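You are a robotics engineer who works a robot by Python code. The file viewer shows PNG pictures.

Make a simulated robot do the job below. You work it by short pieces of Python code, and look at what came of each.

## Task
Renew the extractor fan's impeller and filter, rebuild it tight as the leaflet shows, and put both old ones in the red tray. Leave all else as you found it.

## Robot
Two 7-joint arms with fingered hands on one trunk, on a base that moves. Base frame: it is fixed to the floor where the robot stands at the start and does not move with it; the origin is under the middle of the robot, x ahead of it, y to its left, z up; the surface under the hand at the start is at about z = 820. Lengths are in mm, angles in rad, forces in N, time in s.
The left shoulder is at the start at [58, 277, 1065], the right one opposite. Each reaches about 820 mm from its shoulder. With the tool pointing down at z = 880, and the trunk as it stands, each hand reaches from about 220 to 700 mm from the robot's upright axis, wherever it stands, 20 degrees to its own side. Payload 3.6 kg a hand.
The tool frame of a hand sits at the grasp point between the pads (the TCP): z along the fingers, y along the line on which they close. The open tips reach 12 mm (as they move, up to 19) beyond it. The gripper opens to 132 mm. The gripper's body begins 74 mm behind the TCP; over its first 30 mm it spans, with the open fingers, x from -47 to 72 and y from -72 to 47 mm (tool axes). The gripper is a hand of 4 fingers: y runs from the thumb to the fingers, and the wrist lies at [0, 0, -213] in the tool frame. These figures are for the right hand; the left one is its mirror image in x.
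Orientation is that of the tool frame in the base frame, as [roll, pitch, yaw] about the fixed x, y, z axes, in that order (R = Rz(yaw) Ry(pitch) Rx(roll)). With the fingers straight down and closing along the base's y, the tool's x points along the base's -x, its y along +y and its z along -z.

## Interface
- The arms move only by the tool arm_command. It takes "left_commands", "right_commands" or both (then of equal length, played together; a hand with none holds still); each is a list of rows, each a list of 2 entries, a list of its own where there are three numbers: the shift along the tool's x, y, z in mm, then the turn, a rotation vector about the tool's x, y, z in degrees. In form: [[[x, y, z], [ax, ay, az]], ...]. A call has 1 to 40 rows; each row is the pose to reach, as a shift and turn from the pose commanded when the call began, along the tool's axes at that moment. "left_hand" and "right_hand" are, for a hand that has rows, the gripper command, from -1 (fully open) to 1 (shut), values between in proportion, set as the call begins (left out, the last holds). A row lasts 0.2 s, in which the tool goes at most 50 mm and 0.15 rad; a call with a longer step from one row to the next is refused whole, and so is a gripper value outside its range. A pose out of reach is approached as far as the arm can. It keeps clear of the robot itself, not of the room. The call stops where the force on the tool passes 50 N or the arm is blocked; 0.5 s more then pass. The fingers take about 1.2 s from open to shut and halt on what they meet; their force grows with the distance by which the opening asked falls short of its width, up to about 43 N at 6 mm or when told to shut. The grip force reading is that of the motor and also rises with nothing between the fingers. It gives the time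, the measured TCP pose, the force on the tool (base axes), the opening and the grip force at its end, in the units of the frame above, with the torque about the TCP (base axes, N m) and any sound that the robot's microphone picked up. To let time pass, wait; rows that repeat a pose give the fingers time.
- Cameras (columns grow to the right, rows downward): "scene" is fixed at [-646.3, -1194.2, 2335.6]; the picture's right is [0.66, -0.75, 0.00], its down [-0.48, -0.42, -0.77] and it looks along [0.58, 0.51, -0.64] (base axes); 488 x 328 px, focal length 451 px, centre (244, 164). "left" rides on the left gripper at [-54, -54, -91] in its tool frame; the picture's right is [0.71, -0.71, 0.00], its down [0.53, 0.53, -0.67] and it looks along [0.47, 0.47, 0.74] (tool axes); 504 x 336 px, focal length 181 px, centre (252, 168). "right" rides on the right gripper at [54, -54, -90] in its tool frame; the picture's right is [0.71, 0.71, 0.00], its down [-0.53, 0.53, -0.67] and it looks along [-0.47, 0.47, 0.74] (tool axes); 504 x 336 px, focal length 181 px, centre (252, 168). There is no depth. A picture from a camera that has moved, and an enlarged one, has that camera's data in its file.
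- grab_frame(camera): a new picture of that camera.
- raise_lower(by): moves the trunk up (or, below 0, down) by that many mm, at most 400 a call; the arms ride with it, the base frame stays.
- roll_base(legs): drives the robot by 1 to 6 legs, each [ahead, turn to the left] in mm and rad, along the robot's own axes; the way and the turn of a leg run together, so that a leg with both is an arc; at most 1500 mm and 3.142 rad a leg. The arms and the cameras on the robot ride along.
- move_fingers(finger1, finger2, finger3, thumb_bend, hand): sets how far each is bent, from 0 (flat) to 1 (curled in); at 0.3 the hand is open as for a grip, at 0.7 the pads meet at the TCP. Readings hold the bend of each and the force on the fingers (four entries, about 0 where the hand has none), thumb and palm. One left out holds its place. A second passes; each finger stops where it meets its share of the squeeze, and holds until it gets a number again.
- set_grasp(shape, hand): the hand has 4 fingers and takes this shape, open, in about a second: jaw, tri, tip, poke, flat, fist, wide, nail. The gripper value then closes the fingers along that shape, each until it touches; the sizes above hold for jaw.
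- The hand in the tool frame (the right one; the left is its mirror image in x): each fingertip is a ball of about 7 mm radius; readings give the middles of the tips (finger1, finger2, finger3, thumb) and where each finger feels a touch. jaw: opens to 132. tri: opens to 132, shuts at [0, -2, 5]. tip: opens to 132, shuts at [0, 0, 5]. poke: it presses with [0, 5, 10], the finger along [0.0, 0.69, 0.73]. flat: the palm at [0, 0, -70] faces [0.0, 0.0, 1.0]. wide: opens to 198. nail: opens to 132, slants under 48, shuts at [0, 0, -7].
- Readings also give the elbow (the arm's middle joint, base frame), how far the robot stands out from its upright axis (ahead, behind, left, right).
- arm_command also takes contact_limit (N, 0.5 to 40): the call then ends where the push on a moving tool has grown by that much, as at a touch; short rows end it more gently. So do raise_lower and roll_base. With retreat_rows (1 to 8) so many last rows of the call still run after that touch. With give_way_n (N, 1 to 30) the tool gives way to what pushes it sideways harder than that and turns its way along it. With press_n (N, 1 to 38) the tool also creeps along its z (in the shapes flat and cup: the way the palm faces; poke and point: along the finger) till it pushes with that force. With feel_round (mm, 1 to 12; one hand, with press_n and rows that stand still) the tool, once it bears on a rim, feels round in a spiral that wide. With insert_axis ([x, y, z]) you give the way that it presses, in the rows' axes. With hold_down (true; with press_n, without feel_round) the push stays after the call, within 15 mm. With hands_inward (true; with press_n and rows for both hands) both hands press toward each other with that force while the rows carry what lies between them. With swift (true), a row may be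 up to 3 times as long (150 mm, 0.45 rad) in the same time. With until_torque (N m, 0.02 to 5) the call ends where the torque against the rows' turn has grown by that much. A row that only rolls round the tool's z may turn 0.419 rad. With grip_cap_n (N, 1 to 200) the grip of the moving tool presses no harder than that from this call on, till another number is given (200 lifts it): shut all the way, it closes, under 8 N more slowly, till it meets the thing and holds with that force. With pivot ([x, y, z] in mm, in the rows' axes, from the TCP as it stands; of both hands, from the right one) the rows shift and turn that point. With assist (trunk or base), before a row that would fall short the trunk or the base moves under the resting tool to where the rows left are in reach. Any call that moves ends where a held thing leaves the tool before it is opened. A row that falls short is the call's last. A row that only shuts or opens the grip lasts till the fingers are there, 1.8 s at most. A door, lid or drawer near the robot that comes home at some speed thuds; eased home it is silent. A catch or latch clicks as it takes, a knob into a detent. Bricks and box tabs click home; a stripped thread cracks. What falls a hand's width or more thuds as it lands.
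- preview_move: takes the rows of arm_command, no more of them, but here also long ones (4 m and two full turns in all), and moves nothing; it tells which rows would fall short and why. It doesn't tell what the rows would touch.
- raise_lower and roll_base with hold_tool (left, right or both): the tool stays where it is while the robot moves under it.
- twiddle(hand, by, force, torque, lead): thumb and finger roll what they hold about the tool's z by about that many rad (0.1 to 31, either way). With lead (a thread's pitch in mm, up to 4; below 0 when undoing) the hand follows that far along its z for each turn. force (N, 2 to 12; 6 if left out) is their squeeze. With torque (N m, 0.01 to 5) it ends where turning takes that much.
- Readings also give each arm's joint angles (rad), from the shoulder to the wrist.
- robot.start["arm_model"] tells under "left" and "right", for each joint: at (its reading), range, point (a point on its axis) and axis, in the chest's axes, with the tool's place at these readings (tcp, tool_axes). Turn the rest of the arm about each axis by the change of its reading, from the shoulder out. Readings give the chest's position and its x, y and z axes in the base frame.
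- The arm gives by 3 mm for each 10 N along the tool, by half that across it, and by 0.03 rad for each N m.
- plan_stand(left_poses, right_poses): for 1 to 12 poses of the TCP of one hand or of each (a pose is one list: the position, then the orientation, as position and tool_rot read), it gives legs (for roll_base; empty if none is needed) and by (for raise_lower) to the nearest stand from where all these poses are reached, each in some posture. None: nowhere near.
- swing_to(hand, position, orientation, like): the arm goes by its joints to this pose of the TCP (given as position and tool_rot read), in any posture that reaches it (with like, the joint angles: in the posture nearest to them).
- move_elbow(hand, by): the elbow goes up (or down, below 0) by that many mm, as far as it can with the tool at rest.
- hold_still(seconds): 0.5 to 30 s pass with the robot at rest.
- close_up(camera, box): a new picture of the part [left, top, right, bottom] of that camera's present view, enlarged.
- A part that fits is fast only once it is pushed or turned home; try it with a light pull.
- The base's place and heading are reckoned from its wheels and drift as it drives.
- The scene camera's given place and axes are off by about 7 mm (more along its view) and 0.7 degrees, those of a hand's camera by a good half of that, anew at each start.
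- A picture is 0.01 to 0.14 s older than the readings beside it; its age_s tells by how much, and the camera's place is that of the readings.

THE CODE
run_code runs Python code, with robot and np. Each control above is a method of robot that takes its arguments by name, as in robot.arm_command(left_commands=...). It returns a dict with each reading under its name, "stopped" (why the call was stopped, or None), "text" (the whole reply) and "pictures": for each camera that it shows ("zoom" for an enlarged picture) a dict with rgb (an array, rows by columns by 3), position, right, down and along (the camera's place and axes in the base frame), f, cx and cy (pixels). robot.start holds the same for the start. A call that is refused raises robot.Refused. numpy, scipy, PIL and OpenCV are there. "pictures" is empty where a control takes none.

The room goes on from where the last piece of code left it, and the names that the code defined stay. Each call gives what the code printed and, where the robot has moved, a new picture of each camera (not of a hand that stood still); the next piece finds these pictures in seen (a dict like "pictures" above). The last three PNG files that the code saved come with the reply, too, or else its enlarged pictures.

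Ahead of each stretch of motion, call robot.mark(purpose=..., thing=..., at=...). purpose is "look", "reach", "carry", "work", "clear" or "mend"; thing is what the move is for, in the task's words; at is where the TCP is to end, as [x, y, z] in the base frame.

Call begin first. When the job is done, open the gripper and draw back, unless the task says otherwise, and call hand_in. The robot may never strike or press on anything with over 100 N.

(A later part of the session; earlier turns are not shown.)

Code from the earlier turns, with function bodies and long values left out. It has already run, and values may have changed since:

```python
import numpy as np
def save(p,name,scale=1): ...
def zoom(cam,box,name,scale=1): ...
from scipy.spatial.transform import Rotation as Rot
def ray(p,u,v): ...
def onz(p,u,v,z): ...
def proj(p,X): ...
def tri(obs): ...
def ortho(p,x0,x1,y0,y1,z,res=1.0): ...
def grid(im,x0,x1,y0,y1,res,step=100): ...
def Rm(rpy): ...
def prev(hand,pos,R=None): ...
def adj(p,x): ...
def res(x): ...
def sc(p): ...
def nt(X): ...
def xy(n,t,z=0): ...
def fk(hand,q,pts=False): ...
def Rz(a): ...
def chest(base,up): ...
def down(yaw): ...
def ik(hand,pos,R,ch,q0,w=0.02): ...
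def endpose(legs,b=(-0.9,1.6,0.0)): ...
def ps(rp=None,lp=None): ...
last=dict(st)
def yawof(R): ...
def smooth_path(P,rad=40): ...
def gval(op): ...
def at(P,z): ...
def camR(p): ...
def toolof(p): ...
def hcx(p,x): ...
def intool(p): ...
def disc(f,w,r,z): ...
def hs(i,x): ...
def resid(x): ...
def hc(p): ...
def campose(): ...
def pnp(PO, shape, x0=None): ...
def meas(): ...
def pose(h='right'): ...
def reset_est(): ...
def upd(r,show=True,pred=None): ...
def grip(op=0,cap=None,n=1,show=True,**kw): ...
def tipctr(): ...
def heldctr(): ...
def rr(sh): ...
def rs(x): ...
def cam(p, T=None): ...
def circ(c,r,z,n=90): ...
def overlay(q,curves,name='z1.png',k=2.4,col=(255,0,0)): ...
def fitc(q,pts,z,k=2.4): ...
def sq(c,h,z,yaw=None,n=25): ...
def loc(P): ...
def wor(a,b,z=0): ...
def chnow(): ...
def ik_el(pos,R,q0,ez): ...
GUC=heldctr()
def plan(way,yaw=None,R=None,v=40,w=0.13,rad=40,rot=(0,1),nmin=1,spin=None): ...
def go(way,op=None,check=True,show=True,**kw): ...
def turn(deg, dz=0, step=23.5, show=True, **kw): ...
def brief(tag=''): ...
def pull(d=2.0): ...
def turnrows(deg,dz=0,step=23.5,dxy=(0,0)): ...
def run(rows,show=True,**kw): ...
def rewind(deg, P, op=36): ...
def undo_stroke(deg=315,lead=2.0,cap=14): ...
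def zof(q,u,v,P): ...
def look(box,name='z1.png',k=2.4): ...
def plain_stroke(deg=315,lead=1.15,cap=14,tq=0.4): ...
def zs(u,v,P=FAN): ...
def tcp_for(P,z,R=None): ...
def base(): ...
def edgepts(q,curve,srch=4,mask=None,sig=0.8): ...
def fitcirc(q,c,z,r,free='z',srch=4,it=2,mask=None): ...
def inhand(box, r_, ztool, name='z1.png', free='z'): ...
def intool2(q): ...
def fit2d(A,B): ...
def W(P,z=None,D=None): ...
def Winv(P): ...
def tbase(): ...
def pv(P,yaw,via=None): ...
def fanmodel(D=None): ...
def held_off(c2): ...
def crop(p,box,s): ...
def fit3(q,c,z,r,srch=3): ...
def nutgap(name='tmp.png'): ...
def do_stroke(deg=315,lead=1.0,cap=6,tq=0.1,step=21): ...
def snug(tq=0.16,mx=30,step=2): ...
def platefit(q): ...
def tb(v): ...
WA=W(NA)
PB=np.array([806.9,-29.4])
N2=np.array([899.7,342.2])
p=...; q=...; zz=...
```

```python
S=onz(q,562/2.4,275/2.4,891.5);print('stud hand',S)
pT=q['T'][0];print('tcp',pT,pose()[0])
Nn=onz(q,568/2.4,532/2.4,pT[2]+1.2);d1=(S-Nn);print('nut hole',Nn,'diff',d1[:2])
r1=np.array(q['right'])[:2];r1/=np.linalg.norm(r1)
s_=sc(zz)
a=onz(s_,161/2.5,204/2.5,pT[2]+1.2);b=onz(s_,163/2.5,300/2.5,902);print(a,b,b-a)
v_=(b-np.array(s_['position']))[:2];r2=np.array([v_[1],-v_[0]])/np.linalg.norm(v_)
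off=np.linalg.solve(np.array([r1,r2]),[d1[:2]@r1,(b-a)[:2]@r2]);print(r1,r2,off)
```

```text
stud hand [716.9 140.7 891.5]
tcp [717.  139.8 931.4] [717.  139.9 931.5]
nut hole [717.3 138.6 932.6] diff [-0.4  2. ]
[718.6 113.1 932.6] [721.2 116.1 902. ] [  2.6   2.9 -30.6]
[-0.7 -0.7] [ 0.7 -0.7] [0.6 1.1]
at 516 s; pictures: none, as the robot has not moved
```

```python
p=pose()[0];T=p+[0.4,1.3,0]
robot.mark(purpose='carry',thing='teal nut',at=at(T,909).round(1).tolist())
go([at(T,919),at(T,905)],v=6,rad=5,show=False,contact_limit=3);brief('contact')
print(heldctr())
if meas()[0][2]<911 and last.get('stopped'):
    robot.mark(purpose='work',thing='teal nut',at=at(T,904.5).round(1).tolist())
    c_=tipctr()[0]
    y0=yawof(meas()[1])
    r=run(turnrows(-295,0,step=20),show=False,press_n=3,until_torque=0.15,pivot=[1.2,0.0,0]);brief('first turn %.0f'%((-np.degrees(yawof(meas()[1])-y0))%360))
    print(heldctr())
    fz=pull(2.5)
zz=zoom('scene',[215,132,269,168],'z.png',2.5)
```

```text
contact t 517.9 pos [718.8 141.2 909.4] F [0.5, -0.1, 1.6] T [0.05, 0.02, 0.02] w 19.9 gf 9.2 ctr [1.1 0.5 5.1] q7 -2.192 stop stopped in row 7 (right hand): the force on the tool changed by as much as was asked; the commanded pose now lies on the row's line, as far along as the tool got []
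[718.4 140.1 904.3]
first turn 295 t 521.6 pos [716.9 140.5 907.8] F [0.8, 0.6, 1.6] T [0.05, -0.02, 0.0] w 20.0 gf 12.1 ctr [1.3 0.5 4.8] q7 2.62 stop None []
[718.  139.5 903. ]
pull t 522.9 pos [716.8 140.5 908.2] F [1.6, 0.6, -1.5] T [0.01, -0.04, 0.02] w 19.9 gf 11.9 ctr [1.3 0.5 4.8] q7 2.656 stop None []
at 523 s; pictures: scene, right, z.png
```

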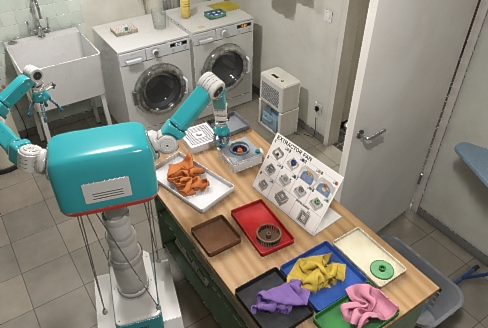

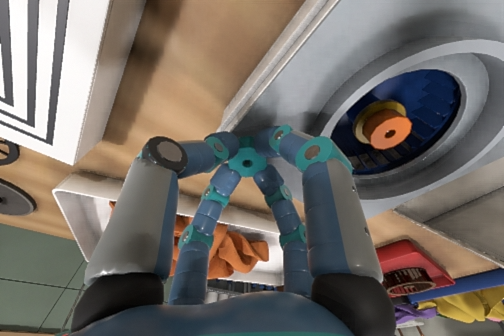

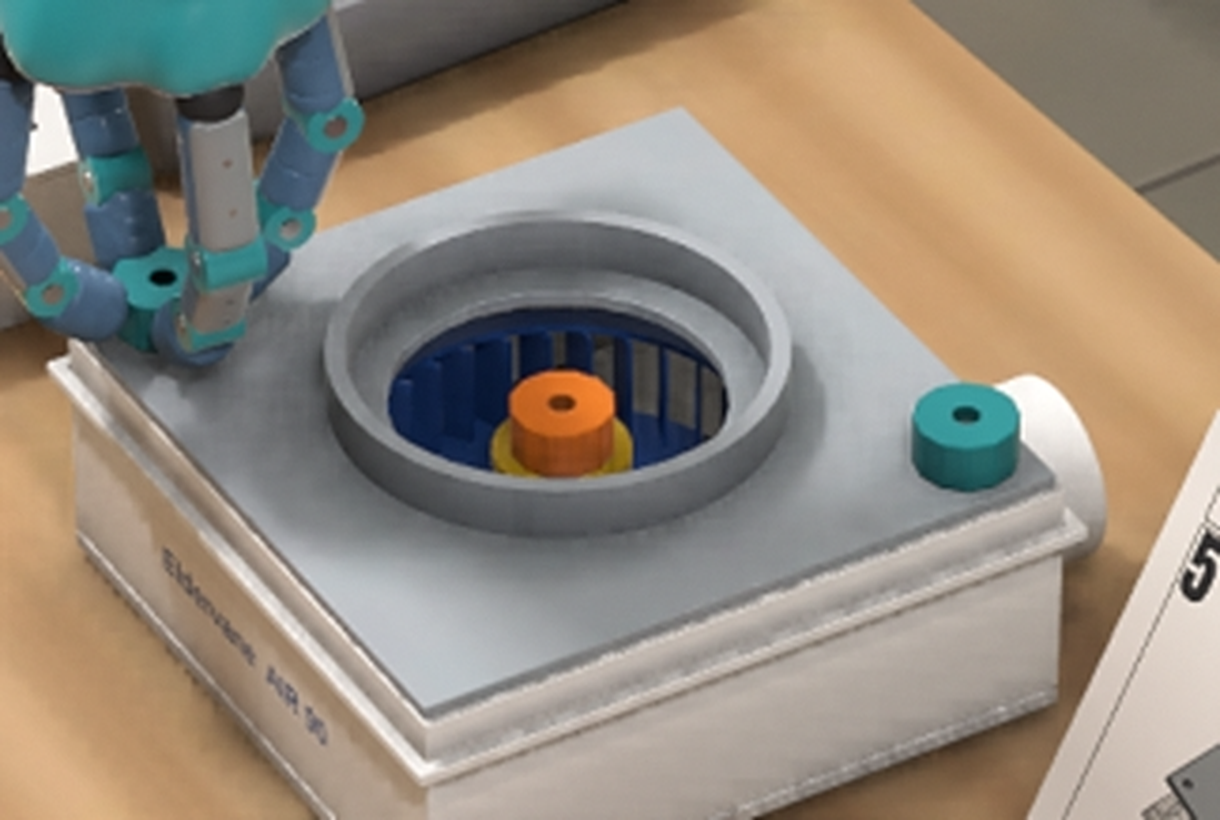

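```python
PA=np.array([717.7,140.0])
robot.mark(purpose='work',thing='teal nut',at=at(PA,905).round(1).tolist())
zn=907.8;tot=295
for i in range(5):
    q7=last['right_joint angles'][6]
    d=min(318,np.degrees(q7+2.8))
    rewind(d,at(PA,zn),op=36)
    t_=do_stroke(d);tot+=t_
    zn=max(zn-0.85,905.5)
    if last.get('stopped'): break
print('total',tot)
zz=zoom('scene',[215,132,269,168],'z.png',2.5)
```

```text
stroke 313 t 532.2 pos [718.2 140.1 906. ] F [0.1, 0.2, 0.3] T [0.02, 0.0, -0.01] w 19.7 gf 6.1 ctr [-1.1 -0.2  4.5] q7 2.712 stop None []
stroke 316 t 541.3 pos [717.7 139.9 906.6] F [-1.9, 0.8, 0.3] T [0.03, 0.0, 0.02] w 18.3 gf 6.4 ctr [-0.2 -0.1  5.2] q7 2.731 stop None []
stroke 317 t 550.8 pos [717.7 141.2 905.1] F [0.5, 0.7, 0.6] T [0.05, 0.0, 0.02] w 17.7 gf 5.0 ctr [0.3 1.3 5.3] q7 2.772 stop None []
stroke 274 t 559.9 pos [717.4 139.7 905.2] F [-0.7, 1.1, 0.5] T [0.03, 0.04, -0.15] w 18.4 gf 6.0 ctr [-0.2 -0.2  5.2] q7 2.086 stop stopped in row 18 (right hand): the torque grew by the amount asked; the commanded pose is now the measured one []
total 1514.772556435595
at 560 s; pictures: scene, right, z.png
```

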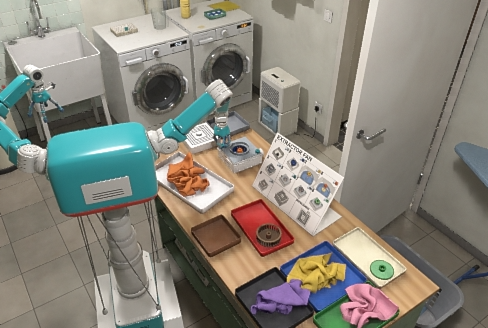

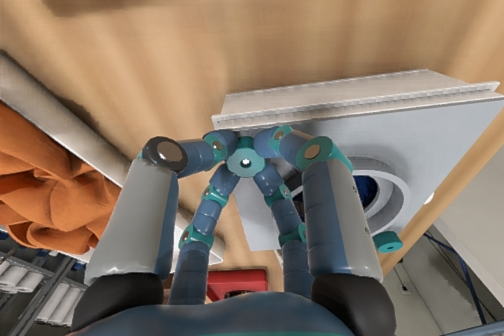

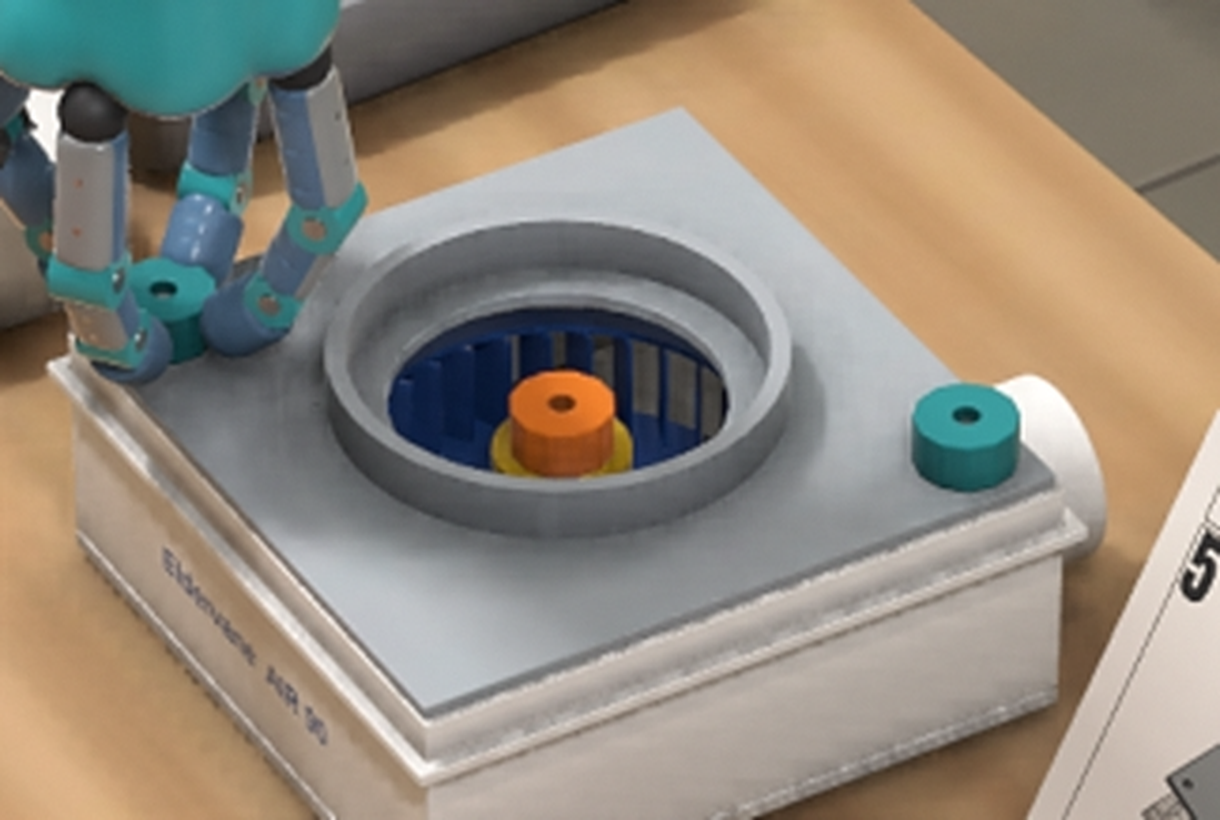

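```python
grip(0,cap=12,n=2,show=False);brief('firm')
t0=last['right_torque'][2]
snug(round(0.13-t0,2),mx=40)
if last['right_torque'][2]<0.19:
    snug(max(0.04,round(0.22-last['right_torque'][2],2)),mx=14,step=1)
```

```text
firm t 560.6 pos [717.3 139.8 904.8] F [-0.8, 1.9, 0.4] T [0.05, 0.02, -0.12] w 19.1 gf 12.2 ctr [ 0.6 -0.2  4.8] q7 2.089 stop None []
snug 9.2 t 562.4 pos [717.1 140.  904.7] F [0.9, 0.5, 1.3] T [0.01, -0.02, 0.28] w 18.6 gf 12.2 ctr [ 0.6 -0.2  4.8] q7 2.241 stop stopped in row 6 (right hand): the torque grew by the amount asked; the commanded pose is now the measured one []
at 562 s; pictures: scene, right
```

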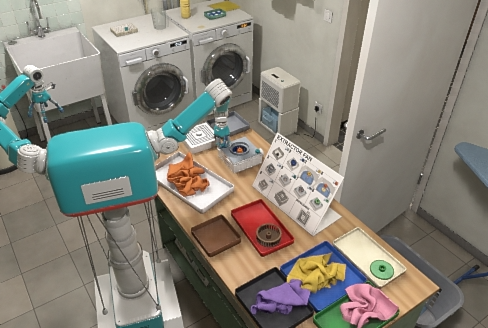

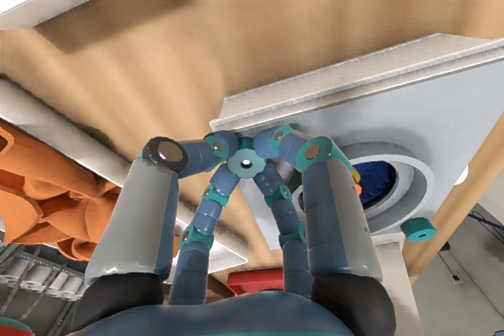

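```python
robot.mark(purpose='clear',thing='teal nut',at=at(PA,935).round(1).tolist())
run([[[0,0,-0.5],[0,0,0]]]*2,show=False,right_hand=gval(40));brief('released')
GU=W(GUC);print(GU,np.degrees(yawof(pose()[1])))
robot.mark(purpose='reach',thing='guard',at=at(GU,840).round(1).tolist())
p=pose()[0]
sp=(130-np.degrees(yawof(pose()[1])))%360;print(sp)
go([at(p,945),at(GU,935),at(GU,875)],spin=sp,rot=(0.06,0.97),w=0.145,show=False);brief()
q=look([162,48,342,228],'z1.png',2.4)
overlay(q,[circ(GU,49,824),circ(GU,6.5,842)],'z1.png',2.4)
zz=zoom('scene',[215,132,269,168],'z.png',2.5)
```

```text
released t 563.7 pos [717.2 140.  904.2] F [0.2, 0.7, 0.6] T [0.02, 0.0, -0.02] w 38.6 gf 0.1 ctr [0.3 0.3 5.1] q7 2.246 stop None []
[580.3 416.1 834.3] 11.602388013891396
118.3976119861086
 t 567.9 pos [581.3 417.8 875.6] F [-0.9, 0.0, -0.7] T [0.0, 0.01, -0.03] w 38.7 gf 0.1 ctr [0.3 0.3 5.1] q7 1.216 stop None []
at 568 s; pictures: scene, right, z1.png, z.png
```

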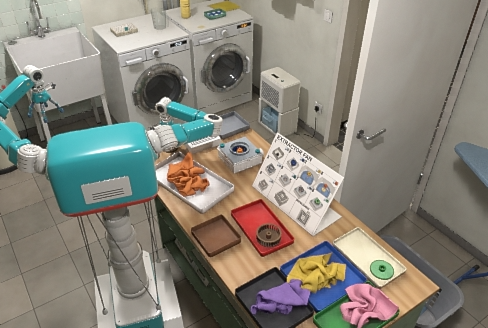

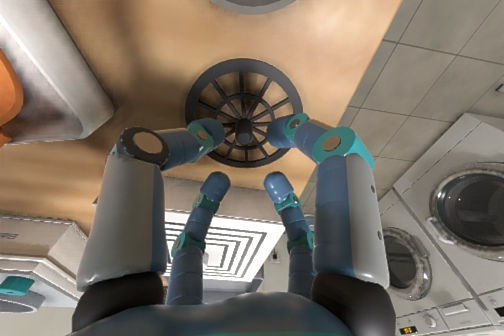

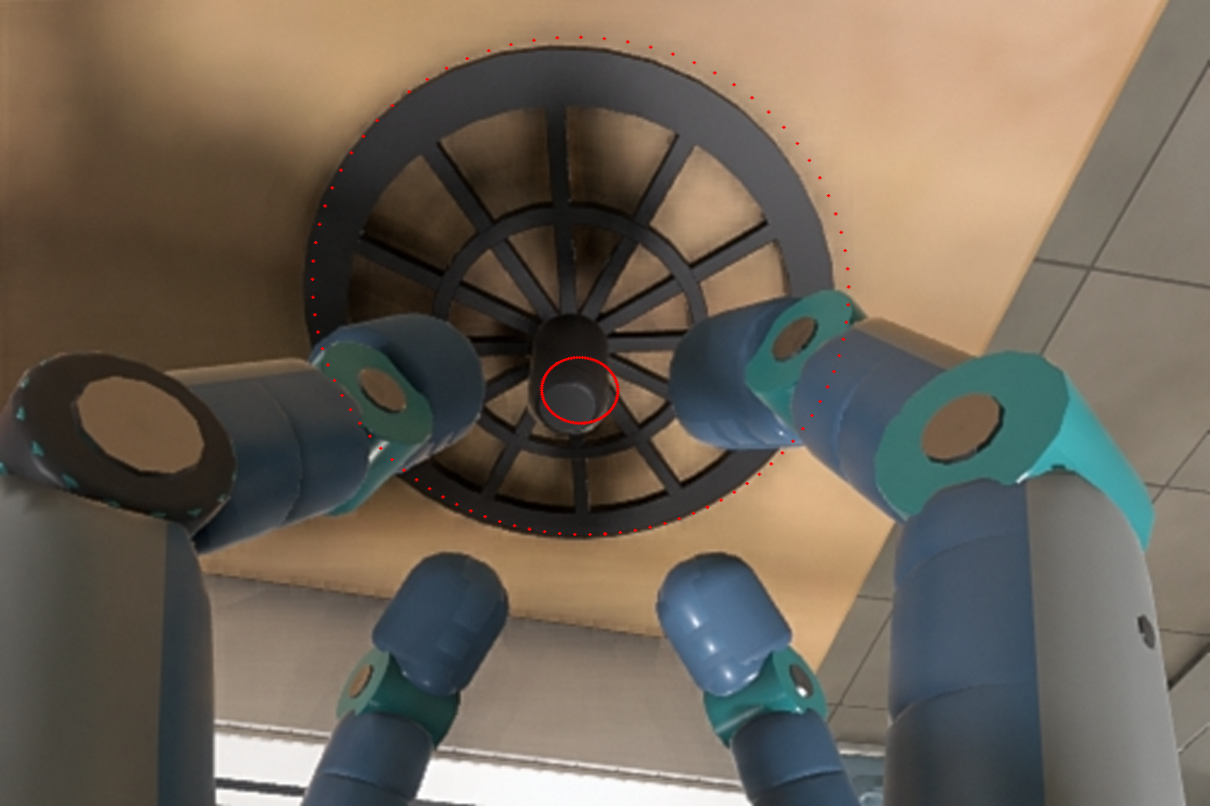

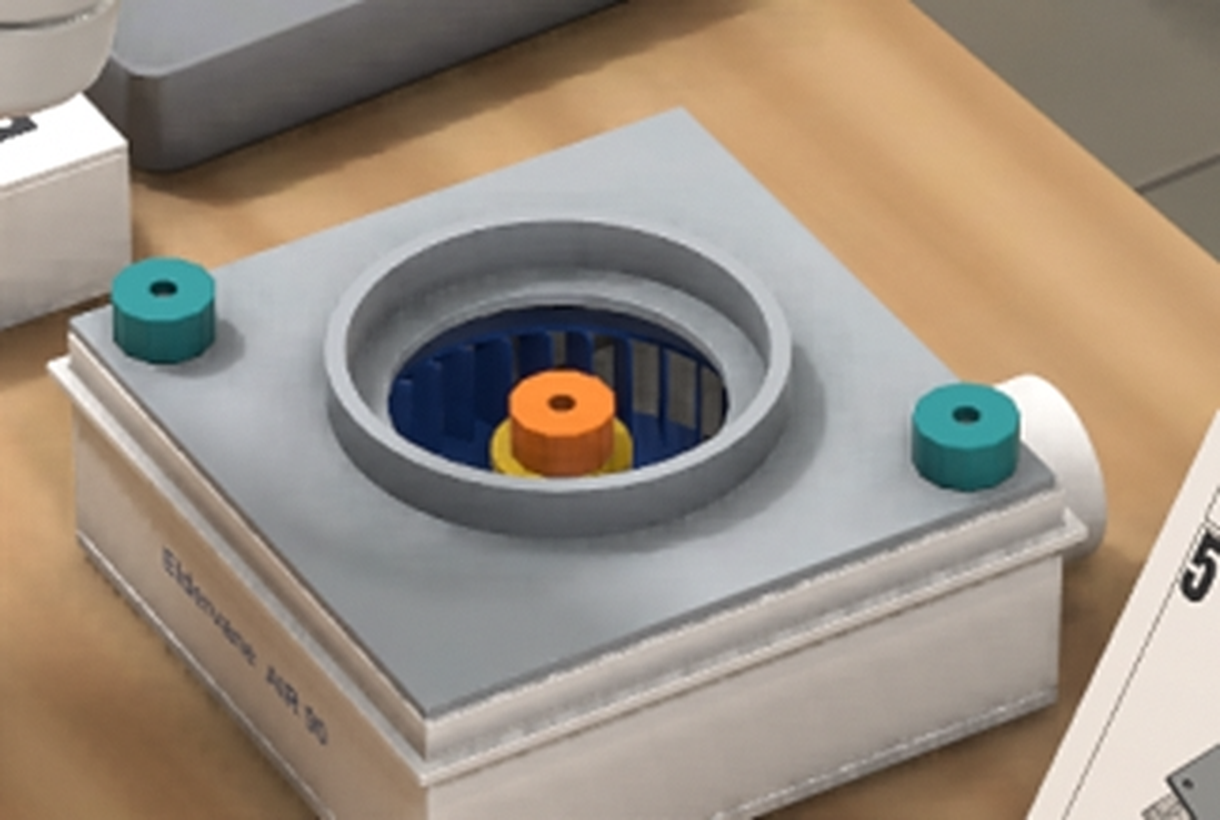

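```python
print(onz(q,570/2.4,405/2.4,842))
g1=fitcirc(q,GU+[1,-2,0],823.5,48.2,'r',6,it=3);print(g1)
g2=fitcirc(q,g1[0],822,48.2,'r',4,it=3);print(g2)
overlay(q,[circ(g1[0],g1[2],823.5),circ(g1[0],6.5,824),circ(g1[0],4,842)],'z1.png',2.4)
```

```text
[582.8 414.1 842. ]
(array([581.6, 414. ]), 823.5, np.float64(49.19), 99, 0.15)
(array([582.4, 413.9]), 822, np.float64(49.72), 100, 0.16)
at 568 s; pictures: z1.png
```

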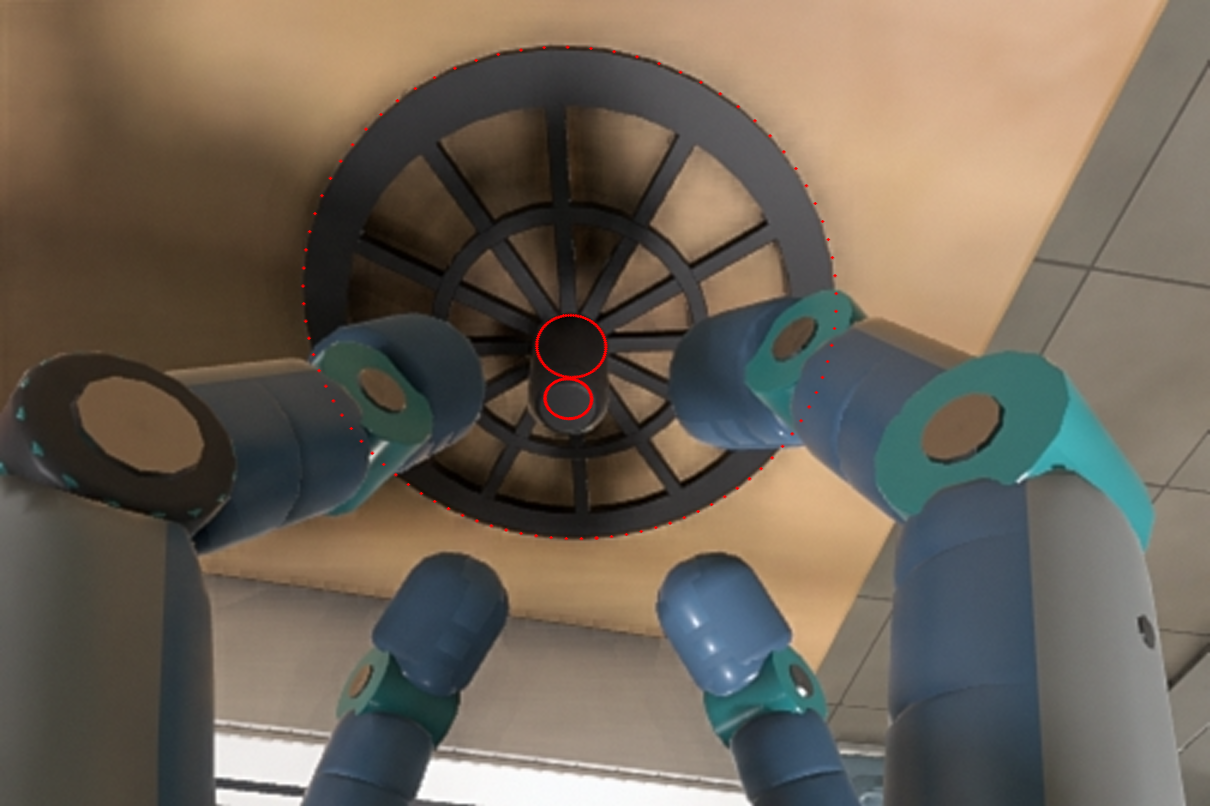

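```python
GU2=np.array([582.1,414.0])
go([tcp_for(GU2,839.6)],v=15,show=False,contact_limit=5);brief('down')
grip(0,cap=12,n=3,show=False);brief('grip')
if 7<last['right_grip_width']<16:
    CC=np.array([762.2,56.2])
    robot.mark(purpose='carry',thing='guard',at=at(CC,911).round(1).tolist())
    p=pose()[0]
    go([at(p,960),at(CC,965),at(CC,938)],show=False);brief()
    q=look([122,38,382,248],'z1.png',2.4)
    overlay(q,[circ(CC,49.5,905),circ(CC,54.5,905)],'z1.png',2.4)
    zz=zoom('scene',[215,132,269,168],'z.png',2.5)
```

```text
down t 569.7 pos [582.7 413.5 838.6] F [1.3, 0.4, -0.1] T [0.01, 0.06, 0.0] w 38.7 gf 0.1 ctr [0.3 0.3 5.1] q7 1.192 stop None []
grip t 571.8 pos [582.5 413.7 839. ] F [0.6, 0.6, -0.3] T [-0.02, 0.0, 0.02] w 4.0 gf 12.1 ctr [1.4 3.5 5.3] q7 1.194 stop None []
at 572 s; pictures: scene, right
```

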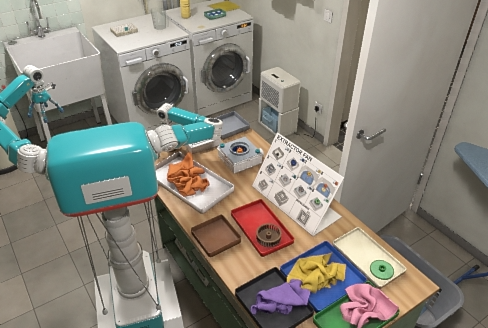

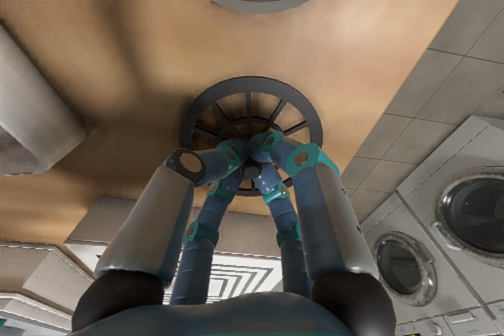

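```python
for k in ['right_finger forces','right_fingertips','right_touch','right_bend']: print(k,last[k])
q=look([162,58,342,228],'z1.png',2.4)
g1=fitcirc(q,GU2,823.5,49.2,'r',8,it=3);print(g1)
overlay(q,[circ(g1[0],g1[2],823.5),circ(g1[0],4,842)],'z1.png',2.4)
z3=zoom('right',[220,130,290,200],'z.png',2.4)
```

```text
right_finger forces [10.9, 13.6, 9.9, 0.1, 13.2, 0.0]
right_fingertips [[11.2, 0.1, 4.5], [-0.2, 13.8, 6.0], [-8.3, -0.3, 4.8], [-0.4, -6.8, 6.0]]
right_touch [[7.8, 0.5, 5.7], [0.2, 11.5, 6.1], [-4.8, 1.2, 5.7], [-0.5, -2.1, 6.0]]
right_bend [0.67, 0.65, 0.69, 0.7]
(array([585.3, 415.4]), 823.5, np.float64(49.63), 84, 0.17)
at 572 s; pictures: z1.png, z.png
```

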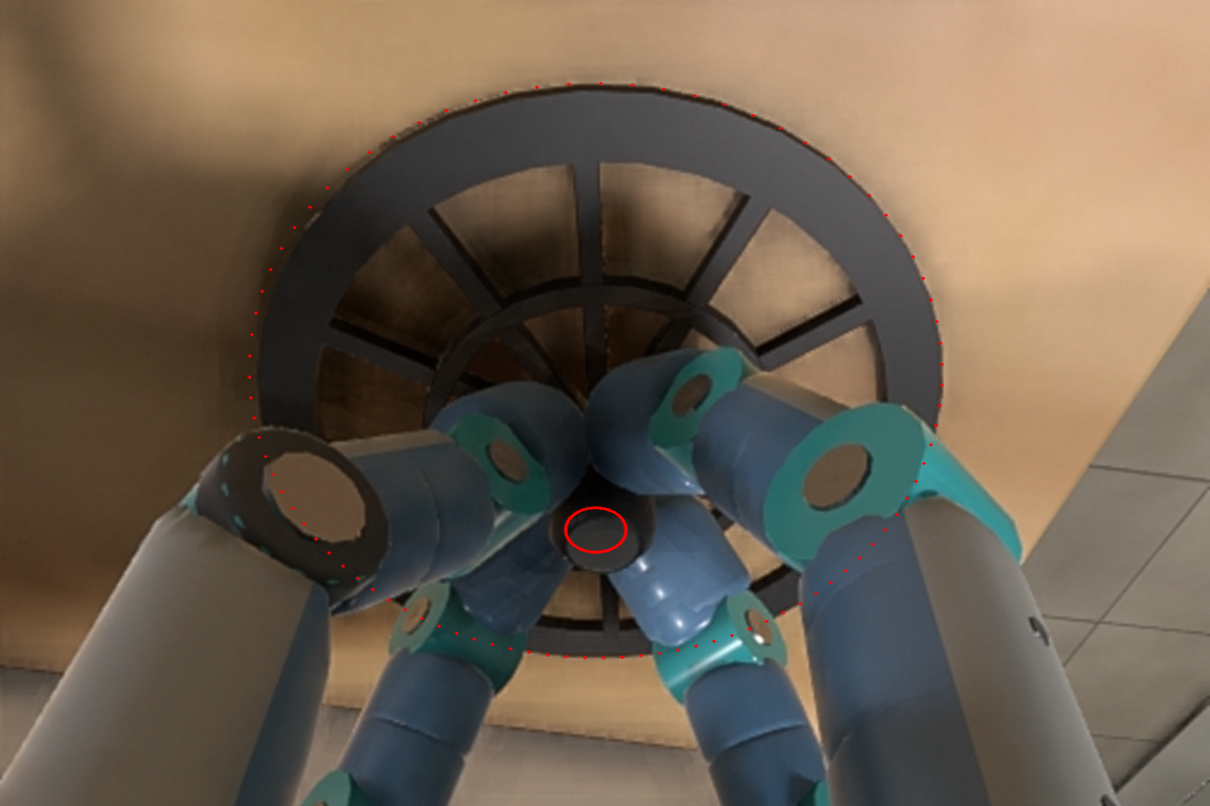

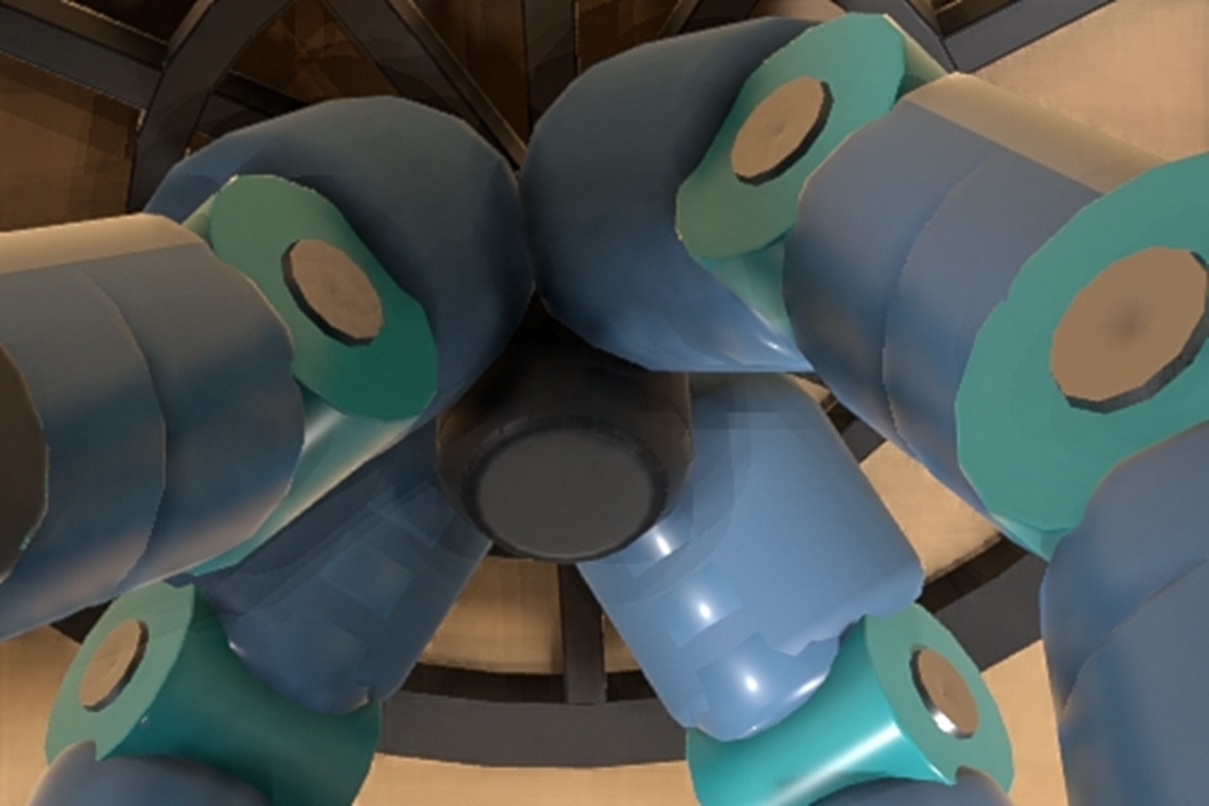

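```python
print(fit3(q,g1[0],823.5,49.2))
CC=np.array([762.2,56.2])
off=at(g1[0],0)-at(q['T'][0],0);print('off',off)
robot.mark(purpose='carry',thing='guard',at=at(at(CC,0)-off,911).round(1).tolist())
p=pose()[0];Tg=at(CC,0)-off
go([at(p,960),at(Tg,965),at(Tg,938)],show=False);brief()
q=look([122,38,382,248],'z1.png',2.4)
overlay(q,[circ(CC,49.5,905),circ(CC,54.5,905)],'z1.png',2.4)
zz=zoom('scene',[215,132,269,168],'z.png',2.5)
```

```text
(array([585.3, 416.1, 823.1]), array([-0.7, -0.9]), np.float64(0.1))
off [3.2 2.  0. ]
 t 575.4 pos [758.   53.1 937.1] F [0.5, 0.5, 0.1] T [0.0, -0.02, -0.02] w 3.3 gf 11.7 ctr [1.4 5.  5.4] q7 -0.192 stop None []
at 575 s; pictures: scene, right, z1.png, z.png
```

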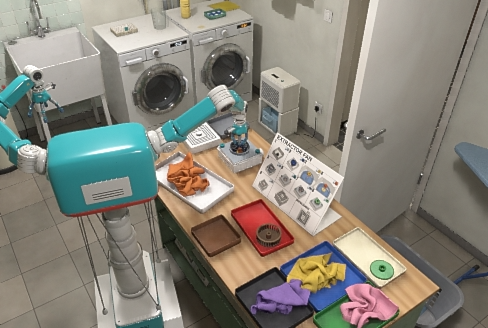

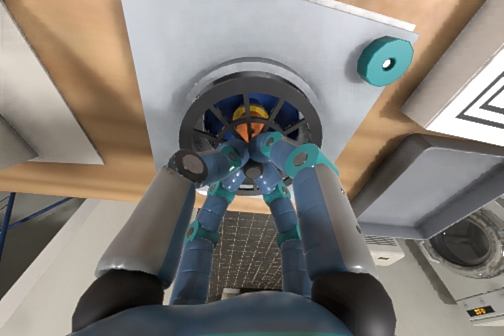

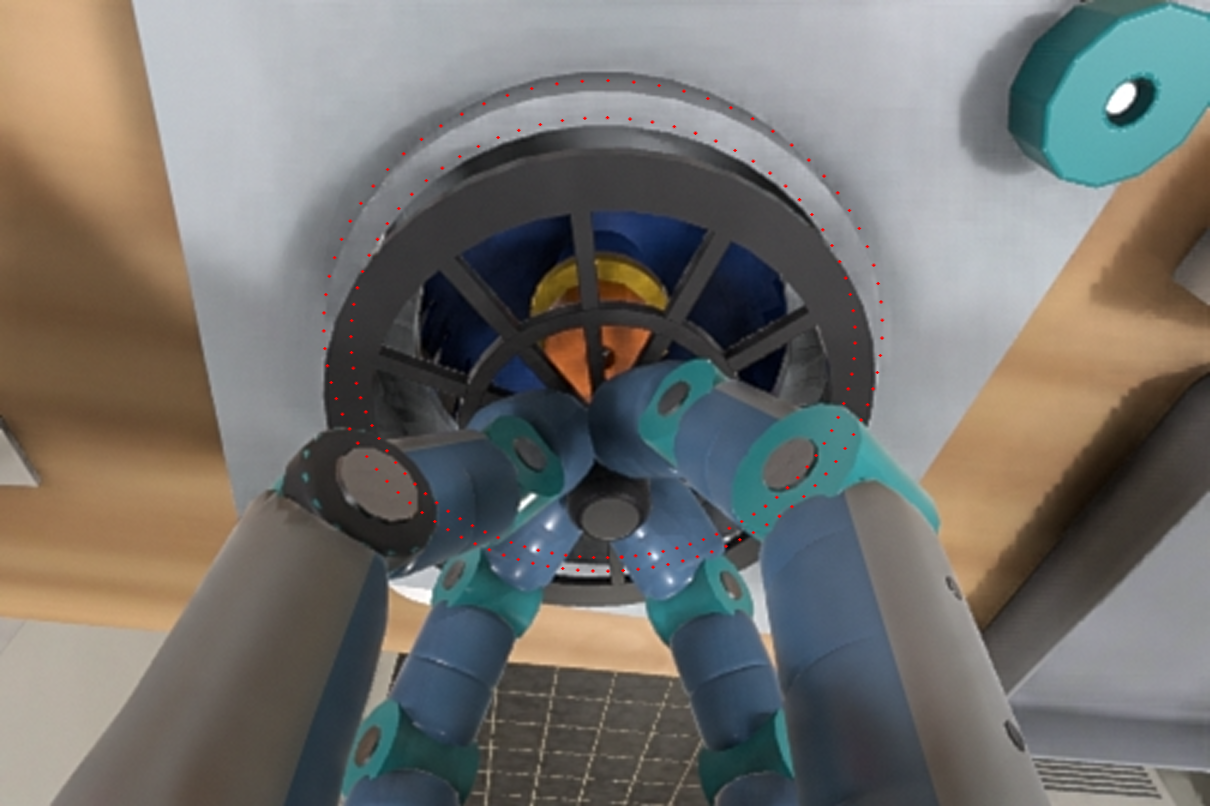

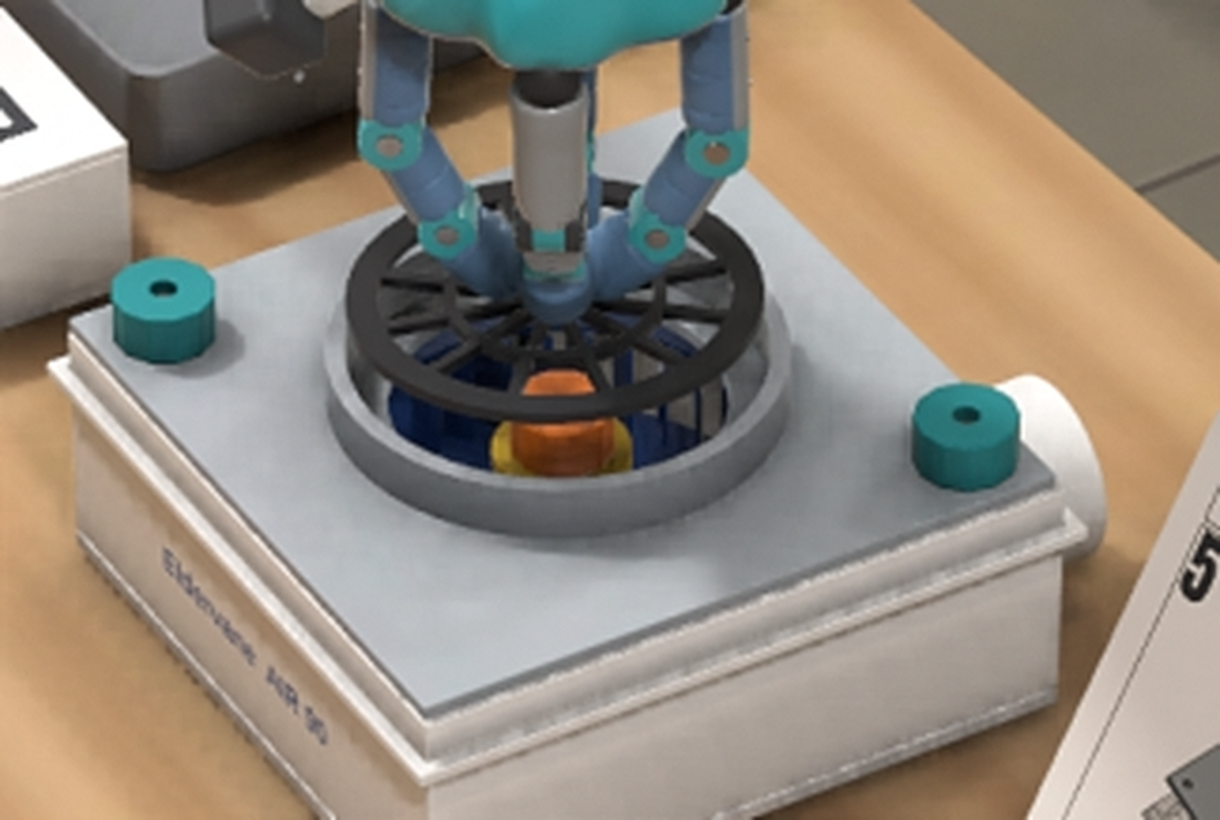

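```python
print(q['T'][0]);print(last['right_touch'])
q=look([162,58,342,228],'z1.png',2.4)
pT=q['T'][0]
c0=pT[:2]+off[:2]
for r_ in (48.6,49.0):
    c3,tl,e=fit3(q,c0,pT[2]-15,r_,srch=6);print(r_,c3,tl,e)
Rr=Rot.from_rotvec([*np.radians(tl),0]).as_matrix()
overlay(q,[circ([0,0],49,0)@Rr.T+c3,circ([0,0],4.3,18.5)@Rr.T+c3,circ(CC,54.5,891.5)],'z1.png',2.4)
zz=zoom('scene',[228,136,252,156],'z.png',2.5);s_=sc(zz)
cs=fitcirc(s_,[763.9,31],905,54.5,'r',6,it=3);print('collar',cs)
g3=fit3(s_,[763.9,31],922,49,srch=8);print('guard',g3)
Rr=Rot.from_rotvec([*np.radians(g3[1]),0]).as_matrix()
overlay(s_,[circ(cs[0],cs[2],905),circ([0,0],49,0)@Rr.T+g3[0]],'z.png',2.5)
```

```text
[758.3  53.3 938.2]
[[8.1, 0.8, 5.2], [0.6, 11.3, 5.7], [-5.4, 1.7, 5.0], [-0.6, -3.5, 6.6]]
48.6 [760.9  56.3 922.4] [-2.7  0.1] 0.09
49.0 [761.5  56.3 921.6] [-2.7  0.1] 0.1
collar (array([764.3,  32. ]), 905, np.float64(53.63), 90, 0.15)
guard (array([775. ,  42.4, 907.8]), array([-1.7,  0.2]), np.float64(0.15))
at 575 s; pictures: z1.png, z.png
```

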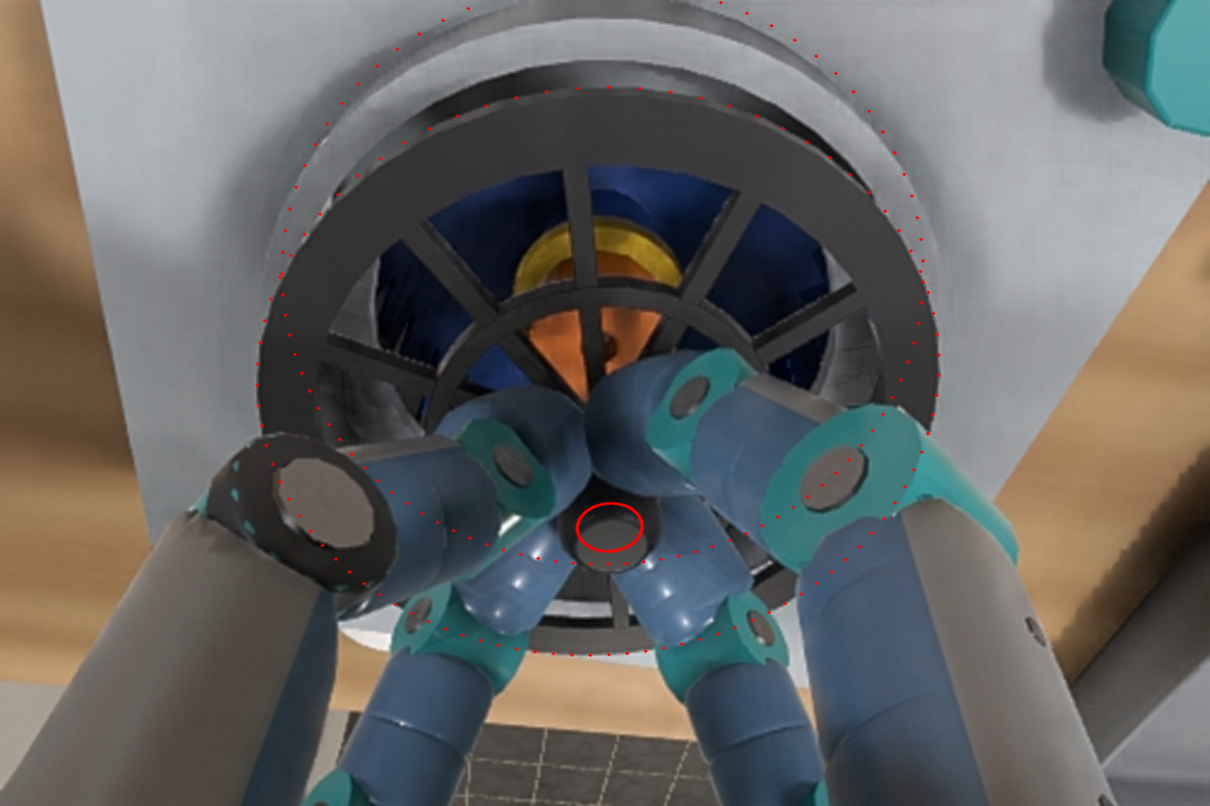

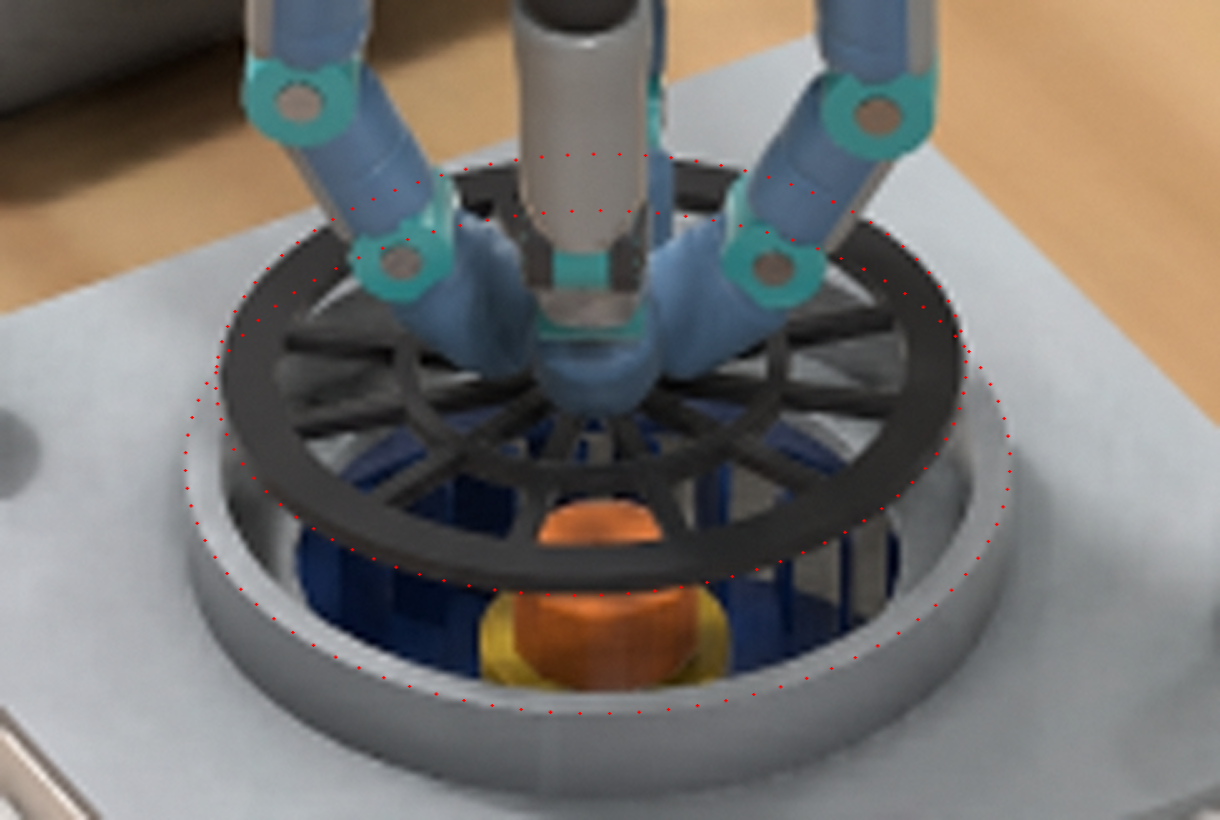

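```python
q=look([162,48,342,168],'z1.png',2.4)
from scipy.optimize import least_squares
def arcfit(q,c,z,r,a0,a1,srch=3):
    c=np.array(c[:2],float)
    for it in range(3):
        a=np.radians(np.linspace(a0,a1,60));cur=np.stack([c[0]+r*np.cos(a),c[1]+r*np.sin(a),np.full(60,z)],1)
        E=edgepts(q,cur,srch if it==0 else 2,None)
        P=np.array([onz(q,u,v,z)[:2] for u,v,_ in E])
        s=least_squares(lambda x:np.linalg.norm(P-x,axis=1)-r,c,loss='cauchy',f_scale=0.2);c=s.x
    return c,len(E),np.median(np.abs(s.fun)).round(2)
cp=np.array(q['position'])-at(CC,0);ang=np.degrees(np.arctan2(cp[1],cp[0]));print(ang)
a1=arcfit(q,CC+[1,0],905,53.8,ang-75,ang+75);print(a1)
a2=arcfit(q,CC+[1,0],905,49.4,ang-45,ang+45);print(a2)
print(fit3(q,c3,c3[2],48.6,srch=2), q['T'][0],pose()[0])
overlay(q,[circ(a1[0],53.8,905),circ(a1[0],49.4,905)],'z1.png',2.4)
```

```text
174.65531718608113
(array([762.9,  56.5]), 44, np.float64(0.12))
(array([763.1,  56.2]), 60, np.float64(0.05))
(array([761.4,  56.3, 920.9]), array([-0.3, -0.4]), np.float64(0.04)) [758.3  53.3 938.2] [758.8  53.9 937.8]
at 575 s; pictures: z1.png
```

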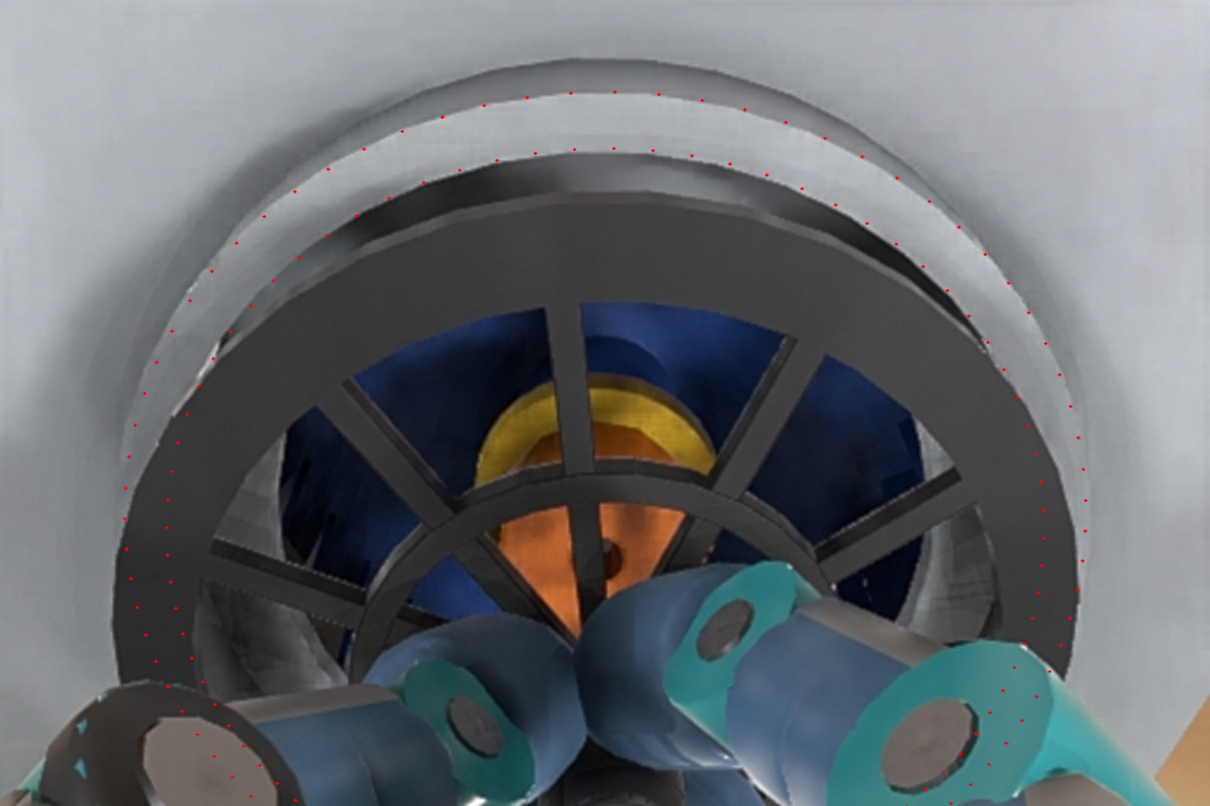

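```python
p=pose()[0];T=p+[1.3,0.0,0]
go([at(T,929),at(T,907)],v=6,rad=5,show=False,contact_limit=4);brief('contact')
zz=zoom('scene',[228,136,252,156],'z.png',2.5)
q=look([162,48,342,228],'z1.png',2.4)
```

```text
contact t 577.6 pos [760.1  53.6 910.1] F [-0.1, -1.5, 2.0] T [0.08, -0.01, 0.0] w 3.3 gf 12.1 ctr [1.4 4.4 5.6] q7 -0.168 stop stopped in row 8 (right hand): the force on the tool changed by as much as was asked; the commanded pose now lies on the row's line, as far along as the tool got []
at 578 s; pictures: scene, right, z.png, z1.png
```

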